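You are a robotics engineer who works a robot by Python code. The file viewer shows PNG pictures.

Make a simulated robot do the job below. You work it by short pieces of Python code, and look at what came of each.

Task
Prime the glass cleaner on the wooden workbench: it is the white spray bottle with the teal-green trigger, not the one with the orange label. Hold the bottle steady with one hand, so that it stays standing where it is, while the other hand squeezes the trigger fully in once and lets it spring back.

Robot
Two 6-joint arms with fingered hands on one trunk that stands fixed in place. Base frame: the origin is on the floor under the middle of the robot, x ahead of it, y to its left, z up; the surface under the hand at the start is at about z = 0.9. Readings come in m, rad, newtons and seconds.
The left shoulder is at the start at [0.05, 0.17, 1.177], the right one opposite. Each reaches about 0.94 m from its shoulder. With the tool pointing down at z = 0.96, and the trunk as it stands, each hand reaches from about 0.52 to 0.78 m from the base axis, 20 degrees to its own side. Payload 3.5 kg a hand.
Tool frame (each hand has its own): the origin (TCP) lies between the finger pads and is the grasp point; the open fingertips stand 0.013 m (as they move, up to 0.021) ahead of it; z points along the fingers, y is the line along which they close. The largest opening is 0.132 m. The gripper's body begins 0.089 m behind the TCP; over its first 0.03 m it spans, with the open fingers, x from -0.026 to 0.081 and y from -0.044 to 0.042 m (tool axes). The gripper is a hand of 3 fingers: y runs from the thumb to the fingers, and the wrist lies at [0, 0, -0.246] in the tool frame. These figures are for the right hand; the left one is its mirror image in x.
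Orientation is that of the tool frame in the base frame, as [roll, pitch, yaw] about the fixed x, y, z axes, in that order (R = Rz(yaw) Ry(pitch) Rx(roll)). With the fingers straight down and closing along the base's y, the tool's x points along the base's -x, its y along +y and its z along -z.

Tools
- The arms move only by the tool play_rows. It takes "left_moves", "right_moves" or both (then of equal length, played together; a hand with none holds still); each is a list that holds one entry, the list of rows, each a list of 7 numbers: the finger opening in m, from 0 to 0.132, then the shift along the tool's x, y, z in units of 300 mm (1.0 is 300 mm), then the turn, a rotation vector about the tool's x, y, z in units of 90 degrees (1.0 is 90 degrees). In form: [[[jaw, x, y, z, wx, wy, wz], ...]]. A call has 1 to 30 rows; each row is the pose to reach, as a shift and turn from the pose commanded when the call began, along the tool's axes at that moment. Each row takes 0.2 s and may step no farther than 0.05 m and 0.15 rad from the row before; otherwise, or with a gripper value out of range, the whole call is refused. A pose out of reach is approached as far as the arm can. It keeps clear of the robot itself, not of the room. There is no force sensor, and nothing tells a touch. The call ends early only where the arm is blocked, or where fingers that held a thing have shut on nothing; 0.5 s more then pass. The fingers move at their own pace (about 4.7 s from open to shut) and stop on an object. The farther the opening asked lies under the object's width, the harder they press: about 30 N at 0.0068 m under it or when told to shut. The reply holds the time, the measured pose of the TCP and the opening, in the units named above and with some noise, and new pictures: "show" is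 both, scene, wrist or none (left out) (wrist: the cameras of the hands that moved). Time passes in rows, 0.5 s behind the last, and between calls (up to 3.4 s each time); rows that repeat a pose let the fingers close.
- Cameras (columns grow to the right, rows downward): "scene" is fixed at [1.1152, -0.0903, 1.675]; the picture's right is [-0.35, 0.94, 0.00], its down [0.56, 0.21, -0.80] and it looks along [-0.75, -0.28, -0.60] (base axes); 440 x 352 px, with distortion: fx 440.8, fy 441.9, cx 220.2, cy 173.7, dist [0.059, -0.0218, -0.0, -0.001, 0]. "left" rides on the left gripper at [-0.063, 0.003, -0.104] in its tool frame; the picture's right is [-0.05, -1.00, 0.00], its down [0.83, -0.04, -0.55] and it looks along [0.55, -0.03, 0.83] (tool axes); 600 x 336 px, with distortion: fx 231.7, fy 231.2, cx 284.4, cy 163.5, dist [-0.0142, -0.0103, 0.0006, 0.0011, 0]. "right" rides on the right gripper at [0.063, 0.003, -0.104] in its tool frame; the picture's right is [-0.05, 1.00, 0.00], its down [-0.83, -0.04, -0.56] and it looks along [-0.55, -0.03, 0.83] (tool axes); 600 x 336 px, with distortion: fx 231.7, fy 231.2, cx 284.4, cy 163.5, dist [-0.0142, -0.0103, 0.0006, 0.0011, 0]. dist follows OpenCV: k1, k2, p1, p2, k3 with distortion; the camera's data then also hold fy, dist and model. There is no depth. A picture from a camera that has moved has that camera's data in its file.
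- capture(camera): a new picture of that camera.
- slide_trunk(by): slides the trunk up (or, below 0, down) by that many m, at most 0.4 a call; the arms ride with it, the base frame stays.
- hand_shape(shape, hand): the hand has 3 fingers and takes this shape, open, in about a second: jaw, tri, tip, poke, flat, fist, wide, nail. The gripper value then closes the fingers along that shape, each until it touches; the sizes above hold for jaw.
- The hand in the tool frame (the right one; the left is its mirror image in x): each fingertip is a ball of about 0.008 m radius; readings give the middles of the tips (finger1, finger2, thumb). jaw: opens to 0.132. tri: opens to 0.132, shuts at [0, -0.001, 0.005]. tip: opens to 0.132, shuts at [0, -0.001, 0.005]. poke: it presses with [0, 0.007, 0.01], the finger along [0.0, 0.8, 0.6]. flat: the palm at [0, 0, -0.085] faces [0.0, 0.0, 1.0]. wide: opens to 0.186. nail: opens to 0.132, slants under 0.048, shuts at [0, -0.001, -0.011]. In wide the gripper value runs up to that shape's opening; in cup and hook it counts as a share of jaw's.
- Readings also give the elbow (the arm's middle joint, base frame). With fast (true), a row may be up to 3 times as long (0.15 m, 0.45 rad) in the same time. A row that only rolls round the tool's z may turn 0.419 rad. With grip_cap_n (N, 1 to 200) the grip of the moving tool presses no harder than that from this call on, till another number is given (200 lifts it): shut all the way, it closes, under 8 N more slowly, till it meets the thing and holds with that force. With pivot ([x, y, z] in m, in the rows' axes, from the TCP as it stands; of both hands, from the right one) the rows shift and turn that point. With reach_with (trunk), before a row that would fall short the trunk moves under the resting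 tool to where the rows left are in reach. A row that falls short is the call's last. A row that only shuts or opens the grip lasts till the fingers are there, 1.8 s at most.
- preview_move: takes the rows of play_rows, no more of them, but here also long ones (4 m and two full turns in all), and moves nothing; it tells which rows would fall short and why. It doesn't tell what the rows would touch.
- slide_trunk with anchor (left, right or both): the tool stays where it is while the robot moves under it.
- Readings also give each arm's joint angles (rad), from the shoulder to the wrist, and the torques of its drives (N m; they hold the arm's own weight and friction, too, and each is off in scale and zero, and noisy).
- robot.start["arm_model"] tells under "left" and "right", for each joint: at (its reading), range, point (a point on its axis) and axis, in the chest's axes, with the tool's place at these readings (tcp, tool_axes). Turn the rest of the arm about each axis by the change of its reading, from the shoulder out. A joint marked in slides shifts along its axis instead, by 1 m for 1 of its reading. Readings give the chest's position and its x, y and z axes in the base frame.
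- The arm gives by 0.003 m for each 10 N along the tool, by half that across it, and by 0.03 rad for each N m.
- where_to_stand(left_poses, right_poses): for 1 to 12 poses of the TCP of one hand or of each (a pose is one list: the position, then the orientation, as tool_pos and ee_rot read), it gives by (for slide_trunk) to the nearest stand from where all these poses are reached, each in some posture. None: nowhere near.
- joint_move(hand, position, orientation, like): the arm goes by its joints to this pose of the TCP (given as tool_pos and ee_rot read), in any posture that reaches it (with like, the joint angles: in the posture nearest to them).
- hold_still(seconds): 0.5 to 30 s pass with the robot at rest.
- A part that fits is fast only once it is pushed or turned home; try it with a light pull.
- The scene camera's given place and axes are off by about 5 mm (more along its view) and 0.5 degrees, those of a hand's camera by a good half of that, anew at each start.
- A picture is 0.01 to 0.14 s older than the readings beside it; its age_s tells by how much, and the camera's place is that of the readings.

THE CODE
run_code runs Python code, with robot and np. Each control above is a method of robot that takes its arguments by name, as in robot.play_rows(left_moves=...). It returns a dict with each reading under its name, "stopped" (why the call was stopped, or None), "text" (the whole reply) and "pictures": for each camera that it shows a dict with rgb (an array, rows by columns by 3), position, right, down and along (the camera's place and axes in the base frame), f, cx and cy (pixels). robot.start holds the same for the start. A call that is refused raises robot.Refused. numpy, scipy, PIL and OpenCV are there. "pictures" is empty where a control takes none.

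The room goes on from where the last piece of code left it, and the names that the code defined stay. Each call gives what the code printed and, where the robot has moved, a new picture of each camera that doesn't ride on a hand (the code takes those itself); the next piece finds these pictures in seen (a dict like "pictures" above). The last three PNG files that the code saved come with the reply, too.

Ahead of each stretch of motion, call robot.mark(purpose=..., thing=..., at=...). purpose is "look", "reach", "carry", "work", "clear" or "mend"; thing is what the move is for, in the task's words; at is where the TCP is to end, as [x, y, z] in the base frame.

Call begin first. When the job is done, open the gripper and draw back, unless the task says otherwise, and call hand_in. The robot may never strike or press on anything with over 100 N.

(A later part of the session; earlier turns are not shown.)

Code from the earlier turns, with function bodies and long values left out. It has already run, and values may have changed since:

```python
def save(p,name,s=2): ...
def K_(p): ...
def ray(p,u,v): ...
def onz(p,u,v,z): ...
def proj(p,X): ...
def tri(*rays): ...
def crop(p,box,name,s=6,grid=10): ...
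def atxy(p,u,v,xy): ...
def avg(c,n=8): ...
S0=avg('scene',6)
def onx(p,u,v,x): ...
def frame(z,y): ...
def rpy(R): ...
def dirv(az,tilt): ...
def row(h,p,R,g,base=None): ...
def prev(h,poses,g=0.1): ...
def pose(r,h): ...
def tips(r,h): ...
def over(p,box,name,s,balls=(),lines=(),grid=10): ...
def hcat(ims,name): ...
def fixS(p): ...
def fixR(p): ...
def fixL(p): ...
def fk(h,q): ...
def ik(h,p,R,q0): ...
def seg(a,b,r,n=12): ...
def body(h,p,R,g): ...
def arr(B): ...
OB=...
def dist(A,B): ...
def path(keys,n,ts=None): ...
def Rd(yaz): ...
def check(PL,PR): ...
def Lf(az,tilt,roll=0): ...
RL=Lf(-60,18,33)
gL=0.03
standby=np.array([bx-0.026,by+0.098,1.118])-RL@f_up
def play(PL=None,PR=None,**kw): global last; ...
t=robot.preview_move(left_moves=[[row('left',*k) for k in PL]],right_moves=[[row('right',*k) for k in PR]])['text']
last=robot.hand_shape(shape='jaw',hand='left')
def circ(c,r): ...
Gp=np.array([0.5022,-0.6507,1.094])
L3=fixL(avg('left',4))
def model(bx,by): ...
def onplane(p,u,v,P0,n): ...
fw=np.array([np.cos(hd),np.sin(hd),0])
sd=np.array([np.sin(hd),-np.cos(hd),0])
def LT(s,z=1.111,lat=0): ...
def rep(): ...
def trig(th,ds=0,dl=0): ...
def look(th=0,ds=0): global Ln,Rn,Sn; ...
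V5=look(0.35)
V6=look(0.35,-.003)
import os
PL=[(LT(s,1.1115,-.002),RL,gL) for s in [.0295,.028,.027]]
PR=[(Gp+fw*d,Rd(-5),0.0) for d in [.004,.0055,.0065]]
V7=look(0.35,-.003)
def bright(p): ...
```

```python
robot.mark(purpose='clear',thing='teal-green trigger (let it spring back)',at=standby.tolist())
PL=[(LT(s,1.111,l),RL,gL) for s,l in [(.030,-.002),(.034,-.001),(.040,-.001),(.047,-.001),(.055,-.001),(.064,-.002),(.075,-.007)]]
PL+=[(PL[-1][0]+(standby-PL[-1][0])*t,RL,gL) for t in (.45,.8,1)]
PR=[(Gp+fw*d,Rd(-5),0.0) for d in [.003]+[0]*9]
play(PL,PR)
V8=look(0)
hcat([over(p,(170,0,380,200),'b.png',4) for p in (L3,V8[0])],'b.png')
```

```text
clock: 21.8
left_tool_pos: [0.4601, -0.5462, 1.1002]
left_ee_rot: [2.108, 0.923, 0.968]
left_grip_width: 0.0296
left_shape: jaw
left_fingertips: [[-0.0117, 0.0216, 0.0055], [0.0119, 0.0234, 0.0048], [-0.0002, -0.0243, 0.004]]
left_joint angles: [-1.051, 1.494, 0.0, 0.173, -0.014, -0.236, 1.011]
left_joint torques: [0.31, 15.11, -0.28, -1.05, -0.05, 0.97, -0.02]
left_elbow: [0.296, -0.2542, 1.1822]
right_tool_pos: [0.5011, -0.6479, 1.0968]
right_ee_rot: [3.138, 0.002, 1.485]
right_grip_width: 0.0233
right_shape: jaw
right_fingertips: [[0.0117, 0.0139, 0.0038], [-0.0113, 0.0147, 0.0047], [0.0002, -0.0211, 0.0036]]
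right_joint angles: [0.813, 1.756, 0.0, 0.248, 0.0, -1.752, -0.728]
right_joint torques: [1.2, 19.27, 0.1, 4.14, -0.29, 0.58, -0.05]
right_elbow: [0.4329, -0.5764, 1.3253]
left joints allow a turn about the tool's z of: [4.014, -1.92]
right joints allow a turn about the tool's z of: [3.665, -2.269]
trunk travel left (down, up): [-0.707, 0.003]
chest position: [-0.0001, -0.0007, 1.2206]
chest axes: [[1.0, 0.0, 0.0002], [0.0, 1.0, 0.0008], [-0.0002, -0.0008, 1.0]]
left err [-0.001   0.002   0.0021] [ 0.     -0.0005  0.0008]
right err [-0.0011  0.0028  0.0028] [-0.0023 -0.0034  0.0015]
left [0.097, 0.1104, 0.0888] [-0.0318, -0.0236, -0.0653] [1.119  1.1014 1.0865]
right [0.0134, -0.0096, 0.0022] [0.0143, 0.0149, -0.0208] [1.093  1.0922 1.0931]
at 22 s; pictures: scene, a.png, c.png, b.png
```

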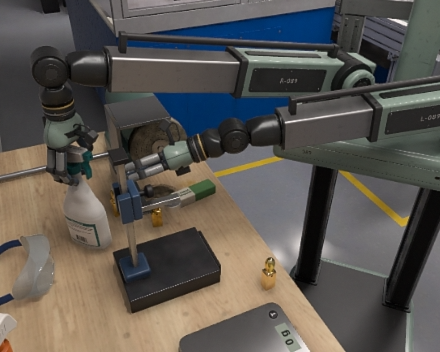

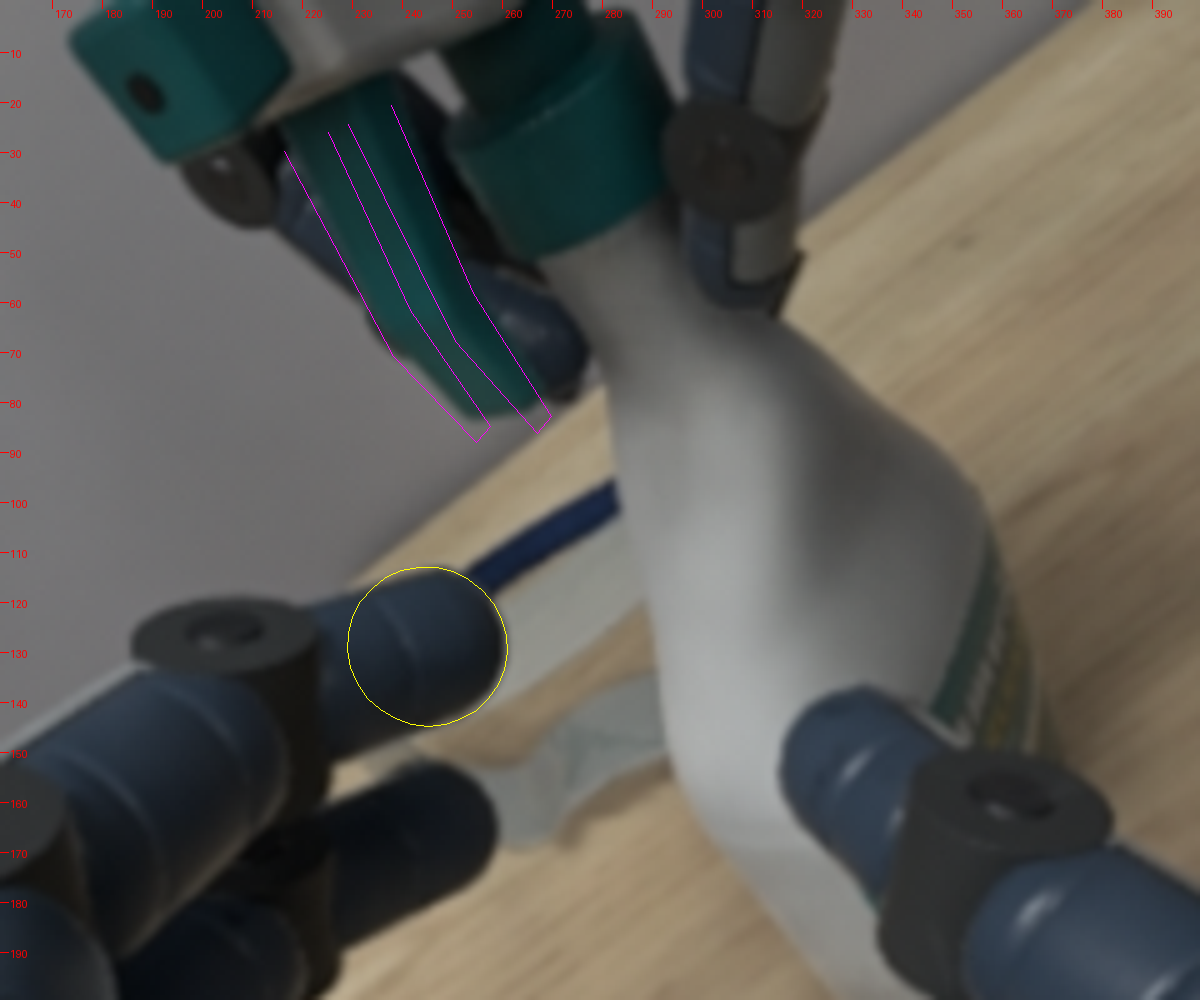

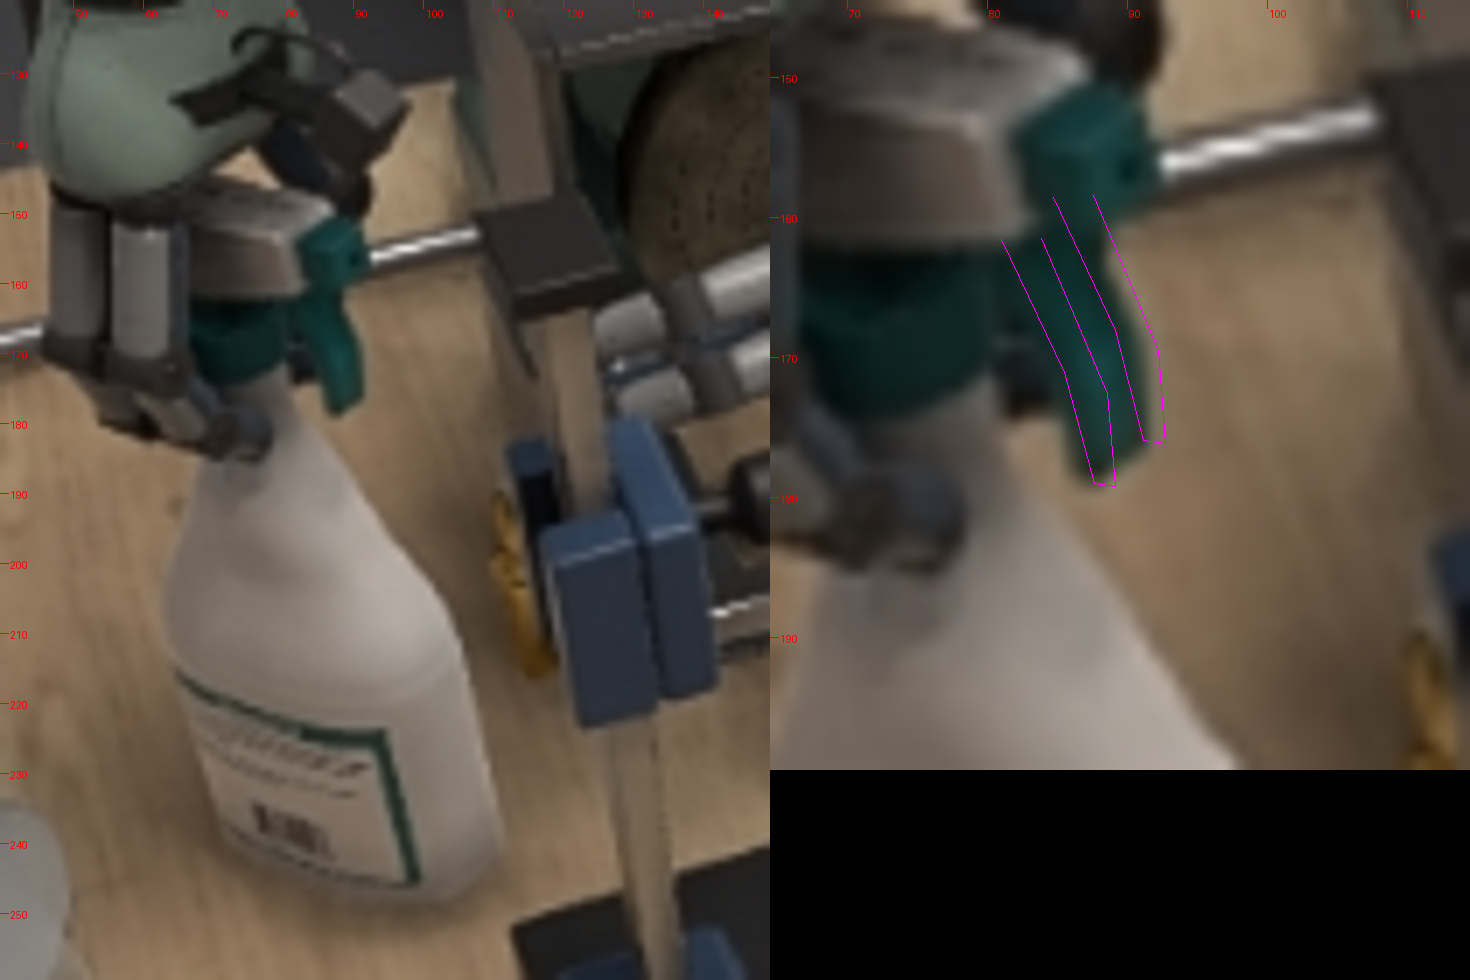

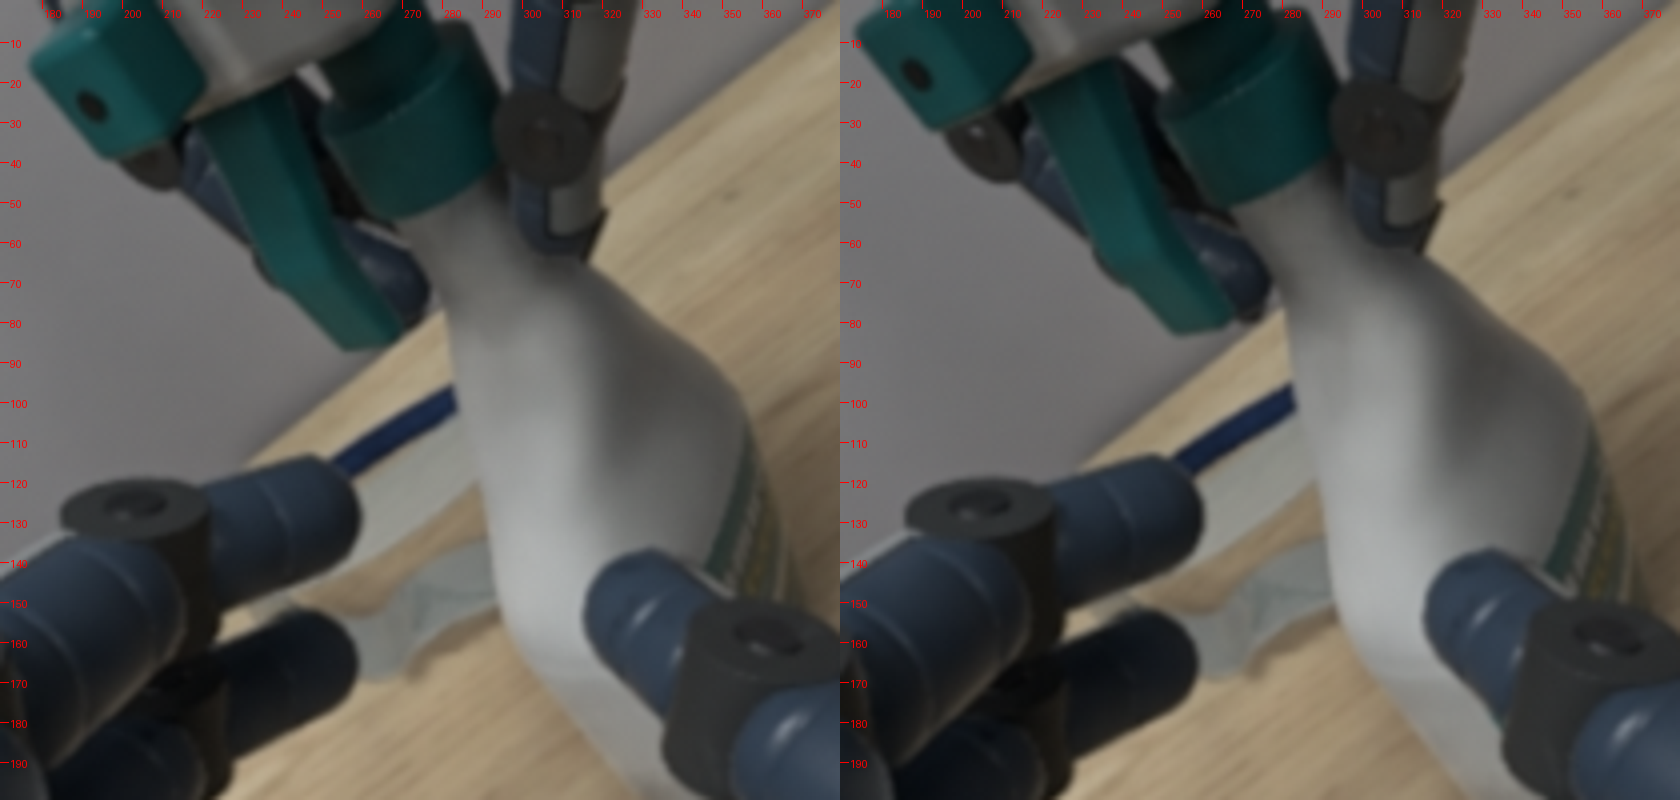

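```python
G2=Gp+fw*0.005+sd*0.001
endR=np.array([0.445,-0.61,1.255])
PR0=[(Gp+(G2-Gp)*t,Rd(-5),0.0) for t in (.5,1)]+[(G2,Rd(-5),0.055)]
PR1=path([(G2,Rd(-5),.06),(G2+[-0.002,0.002,0.055],Rd(-5),.095),(np.array([0.492,-0.635,1.20]),Rd(-5),.115),(endR,Rd(-5),.132)],18,[0,.3,.6,1])
PL1=path([(standby,RL,gL),(np.array([0.438,-0.465,1.146]),Lf(-59,31,24),gL),(np.array([0.426,-0.385,1.184]),Lf(-58,43,17),.06),(np.array([0.43,-0.30,1.215]),Lf(-58,54,10),.132)],18,[0,.35,.67,1])
cl=np.array([[dist(body('left',*l),o) for o in list(OB.values())+[body('right',*r_)]]+[dist(body('right',*r_),o) for o in OB.values()] for l,r_ in zip(PL1,PR1)]);print(cl.min(0))
assert cl[:,:6].min()>0.02 and cl[:,6].min()>0.005
t=robot.preview_move(left_moves=[[row('left',*k) for k in PL1]],right_moves=[[row('right',*k) for k in PR1]])['text'];print(t)
assert t.startswith('every row')
robot.mark(purpose='clear',thing='glass cleaner spray bottle',at=endR.tolist())
play(PR=PR0)
assert last['right_grip_width']>0.045
play(PL1,PR1)
S9=fixS(avg('scene',6));R9=avg('right',2)
hcat([over(p,(0,90,300,352),'a.png',3,grid=20) for p in (S0,S9)],'a.png')
hcat([over(p,(45,135,120,260),'b.png',8) for p in (S0,S9)],'b.png');save(R9,'c.png')
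```

```text
[0.0225 0.0494 0.0499 0.0133 0.0744 0.041  0.0147]
Traceback (most recent call last):
  File "code23", line 8, in <module>
    assert cl[:,:6].min()>0.02 and cl[:,6].min()>0.005
           ^^^^^^^^^^^^^^^^^^^^^^^^^^^^^^^^^^^^^^^^^^^
AssertionError
at 22 s; pictures: none, as the robot has not moved
```

```python
PL1=path([(standby,RL,gL),(np.array([0.432,-0.465,1.138]),Lf(-61,25,27),gL),(np.array([0.418,-0.385,1.175]),Lf(-68,36,20),.06),(np.array([0.425,-0.30,1.21]),Lf(-72,50,12),.132)],18,[0,.42,.72,1])
cl=np.array([[dist(body('left',*l),o) for o in list(OB.values())+[body('right',*r_)]]+[dist(body('right',*r_),o) for o in OB.values()] for l,r_ in zip(PL1,PR1)]);print(cl.min(0),cl.argmin(0))
assert cl[:,:6].min()>0.02 and cl[:,6].min()>0.005
t=robot.preview_move(left_moves=[[row('left',*k) for k in PL1]],right_moves=[[row('right',*k) for k in PR1]])['text'];print(t)
assert t.startswith('every row')
robot.mark(purpose='clear',thing='glass cleaner spray bottle',at=endR.tolist())
play(PR=PR0)
assert last['right_grip_width']>0.045
play(PL1,PR1)
S9=fixS(avg('scene',6));R9=avg('right',2)
hcat([over(p,(0,90,300,352),'a.png',3,grid=20) for p in (S0,S9)],'a.png')
hcat([over(p,(45,135,120,260),'b.png',8) for p in (S0,S9)],'b.png');save(R9,'c.png')
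```

```text
[0.0234 0.0478 0.0494 0.0255 0.0744 0.041  0.0147] [1 0 0 5 3 9 0]
every row is in reach
left fingertips at the last pose, as now bent (base frame): [[0.447, -0.308, 1.218], [0.448, -0.289, 1.203], [0.402, -0.305, 1.205]]
right fingertips at the last pose, as now bent (base frame): [[0.458, -0.597, 1.253], [0.458, -0.621, 1.252], [0.423, -0.606, 1.254]]
clock: 23.5
left_tool_pos: [0.4602, -0.5465, 1.1001]
left_ee_rot: [2.108, 0.923, 0.968]
left_grip_width: 0.0296
left_shape: jaw
left_fingertips: [[-0.0117, 0.0216, 0.0055], [0.0119, 0.0234, 0.0048], [-0.0002, -0.0243, 0.004]]
left_joint angles: [-1.051, 1.494, 0.0, 0.173, -0.014, -0.236, 1.009]
left_joint torques: [0.55, 14.71, -0.21, -0.83, -0.07, 1.05, 0.0]
left_elbow: [0.2941, -0.2547, 1.1839]
right_tool_pos: [0.5025, -0.6443, 1.0953]
right_ee_rot: [3.14, 0.002, 1.485]
right_grip_width: 0.0558
right_shape: jaw
right_fingertips: [[0.0125, 0.0357, 0.0049], [-0.0118, 0.0353, 0.0047], [0.0003, -0.0377, 0.0041]]
right_joint angles: [0.806, 1.756, 0.0, 0.246, -0.002, -1.752, -0.723]
right_joint torques: [0.31, 21.05, 0.08, 3.16, 0.02, 0.18, -0.04]
right_elbow: [0.432, -0.5698, 1.328]
right joints allow a turn about the tool's z of: [3.665, -2.269]
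trunk travel left (down, up): [-0.707, 0.003]
chest position: [0.0001, -0.0012, 1.2205]
chest axes: [[1.0, 0.0, 0.0001], [0.0, 1.0, 0.0012], [-0.0001, -0.0012, 1.0]]
right err [-0.0011  0.0015  0.0013] [-0.0021 -0.0014  0.0015]
clock: 27.8
left_tool_pos: [0.4243, -0.2984, 1.211]
left_ee_rot: [2.969, 0.685, 1.615]
left_grip_width: 0.1308
left_shape: jaw
left_fingertips: [[-0.0114, 0.0737, 0.0051], [0.0115, 0.0737, 0.006], [-0.0002, -0.0746, 0.0046]]
left_joint angles: [-0.77, 1.948, 0.0, 0.068, 0.318, -1.319, 0.897]
left_joint torques: [0.47, 11.37, -0.34, 9.39, 0.18, 0.62, -0.04]
left_elbow: [0.3104, -0.0832, 1.3636]
right_tool_pos: [0.4436, -0.6081, 1.2559]
right_ee_rot: [3.14, 0.002, 1.485]
right_grip_width: 0.1319
right_shape: jaw
right_fingertips: [[0.0118, 0.0746, 0.0052], [-0.0117, 0.0743, 0.0045], [0.0, -0.0749, 0.0039]]
right_joint angles: [0.838, 2.019, 0.0, 0.232, 0.0, -2.016, -0.754]
right_joint torques: [0.53, 19.41, 0.09, 8.36, 0.0, 0.13, -0.06]
right_elbow: [0.3851, -0.5427, 1.46]
left joints allow a turn about the tool's z of: [3.84, -2.094]
right joints allow a turn about the tool's z of: [3.665, -2.094]
trunk travel left (down, up): [-0.707, 0.003]
chest position: [0.0, -0.0008, 1.2205]
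chest axes: [[1.0, 0.0, 0.0001], [0.0, 1.0, 0.0009], [-0.0001, -0.0009, 1.0]]
left err [-0.0007  0.0016  0.001 ] [-0.0051 -0.0001  0.0006]
right err [-0.0014  0.0019  0.0009] [-0.0021 -0.0014  0.0015]
at 28 s; pictures: scene, a.png, b.png, c.png
```

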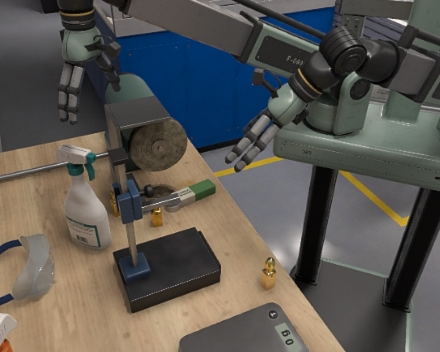

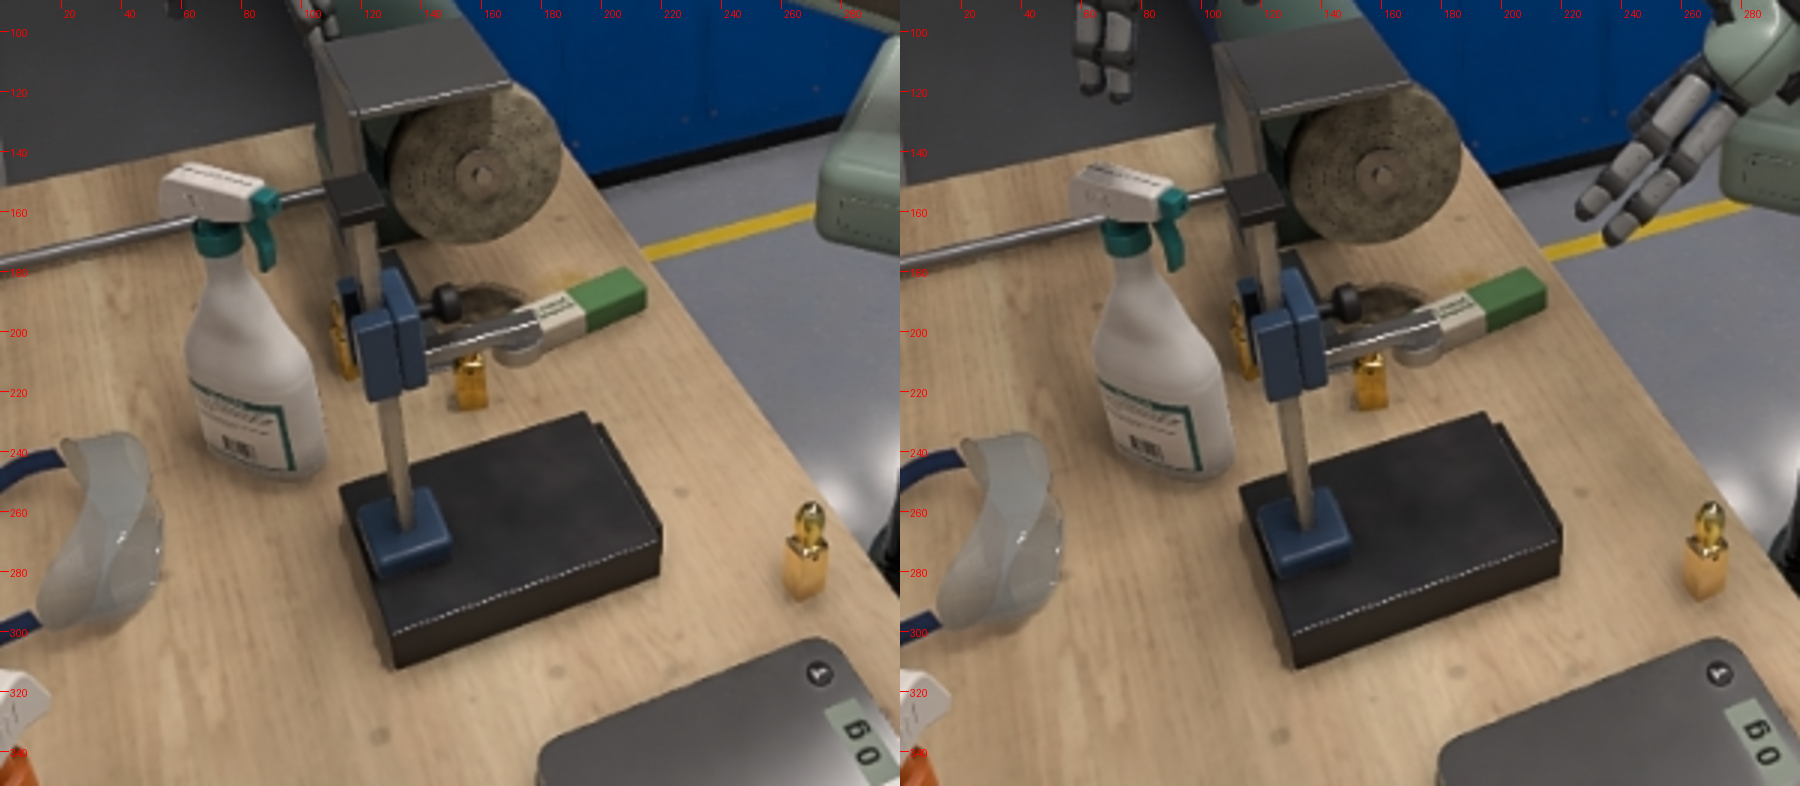

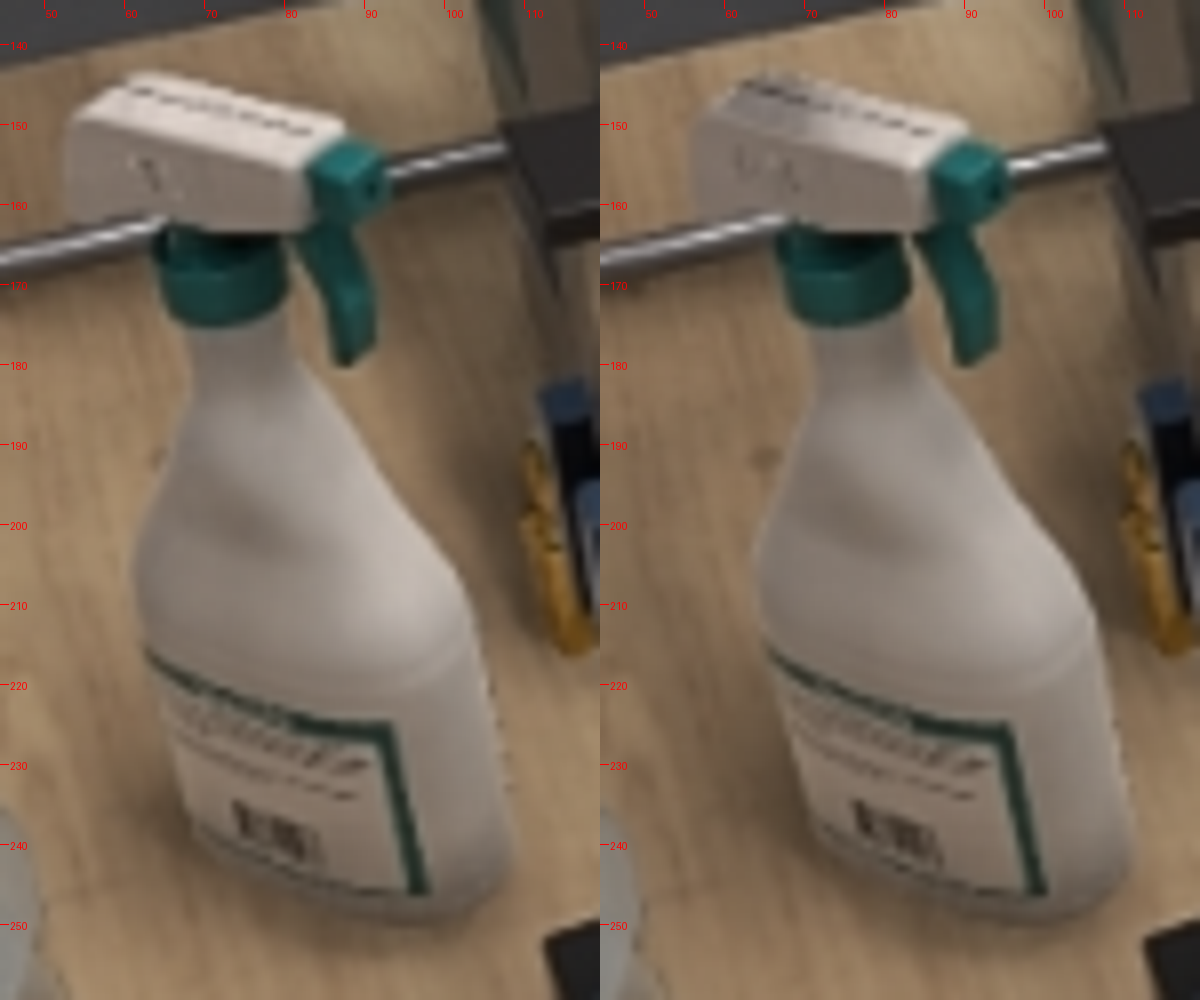

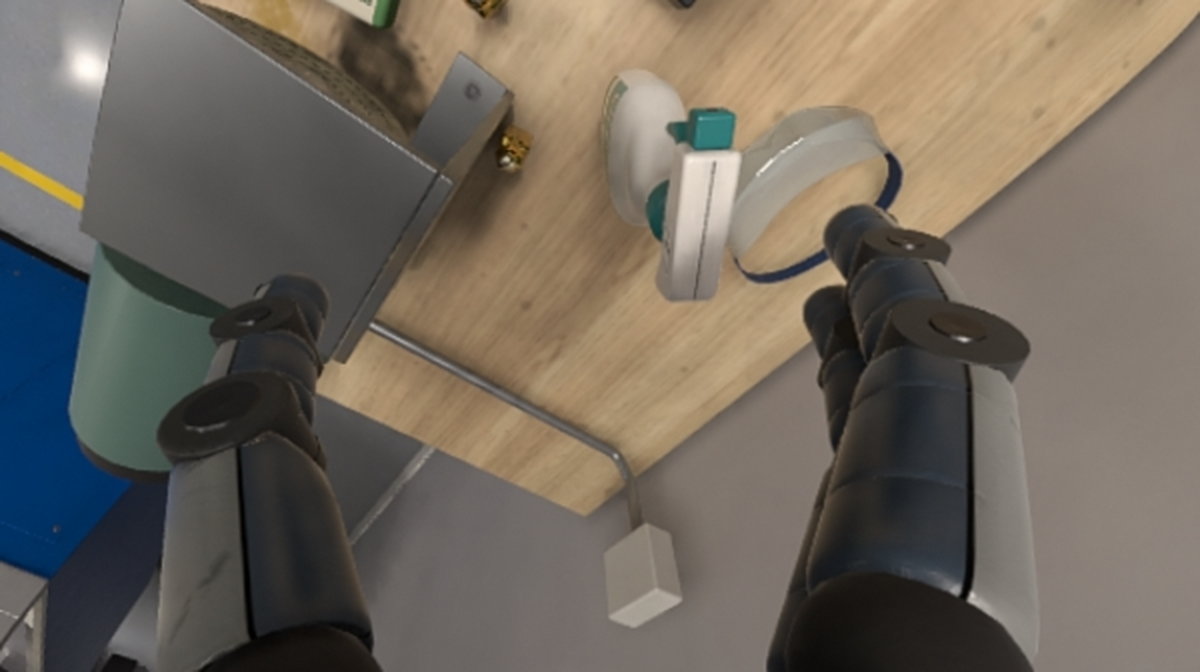

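Request:
hand_in()

```text
Handed in.
```

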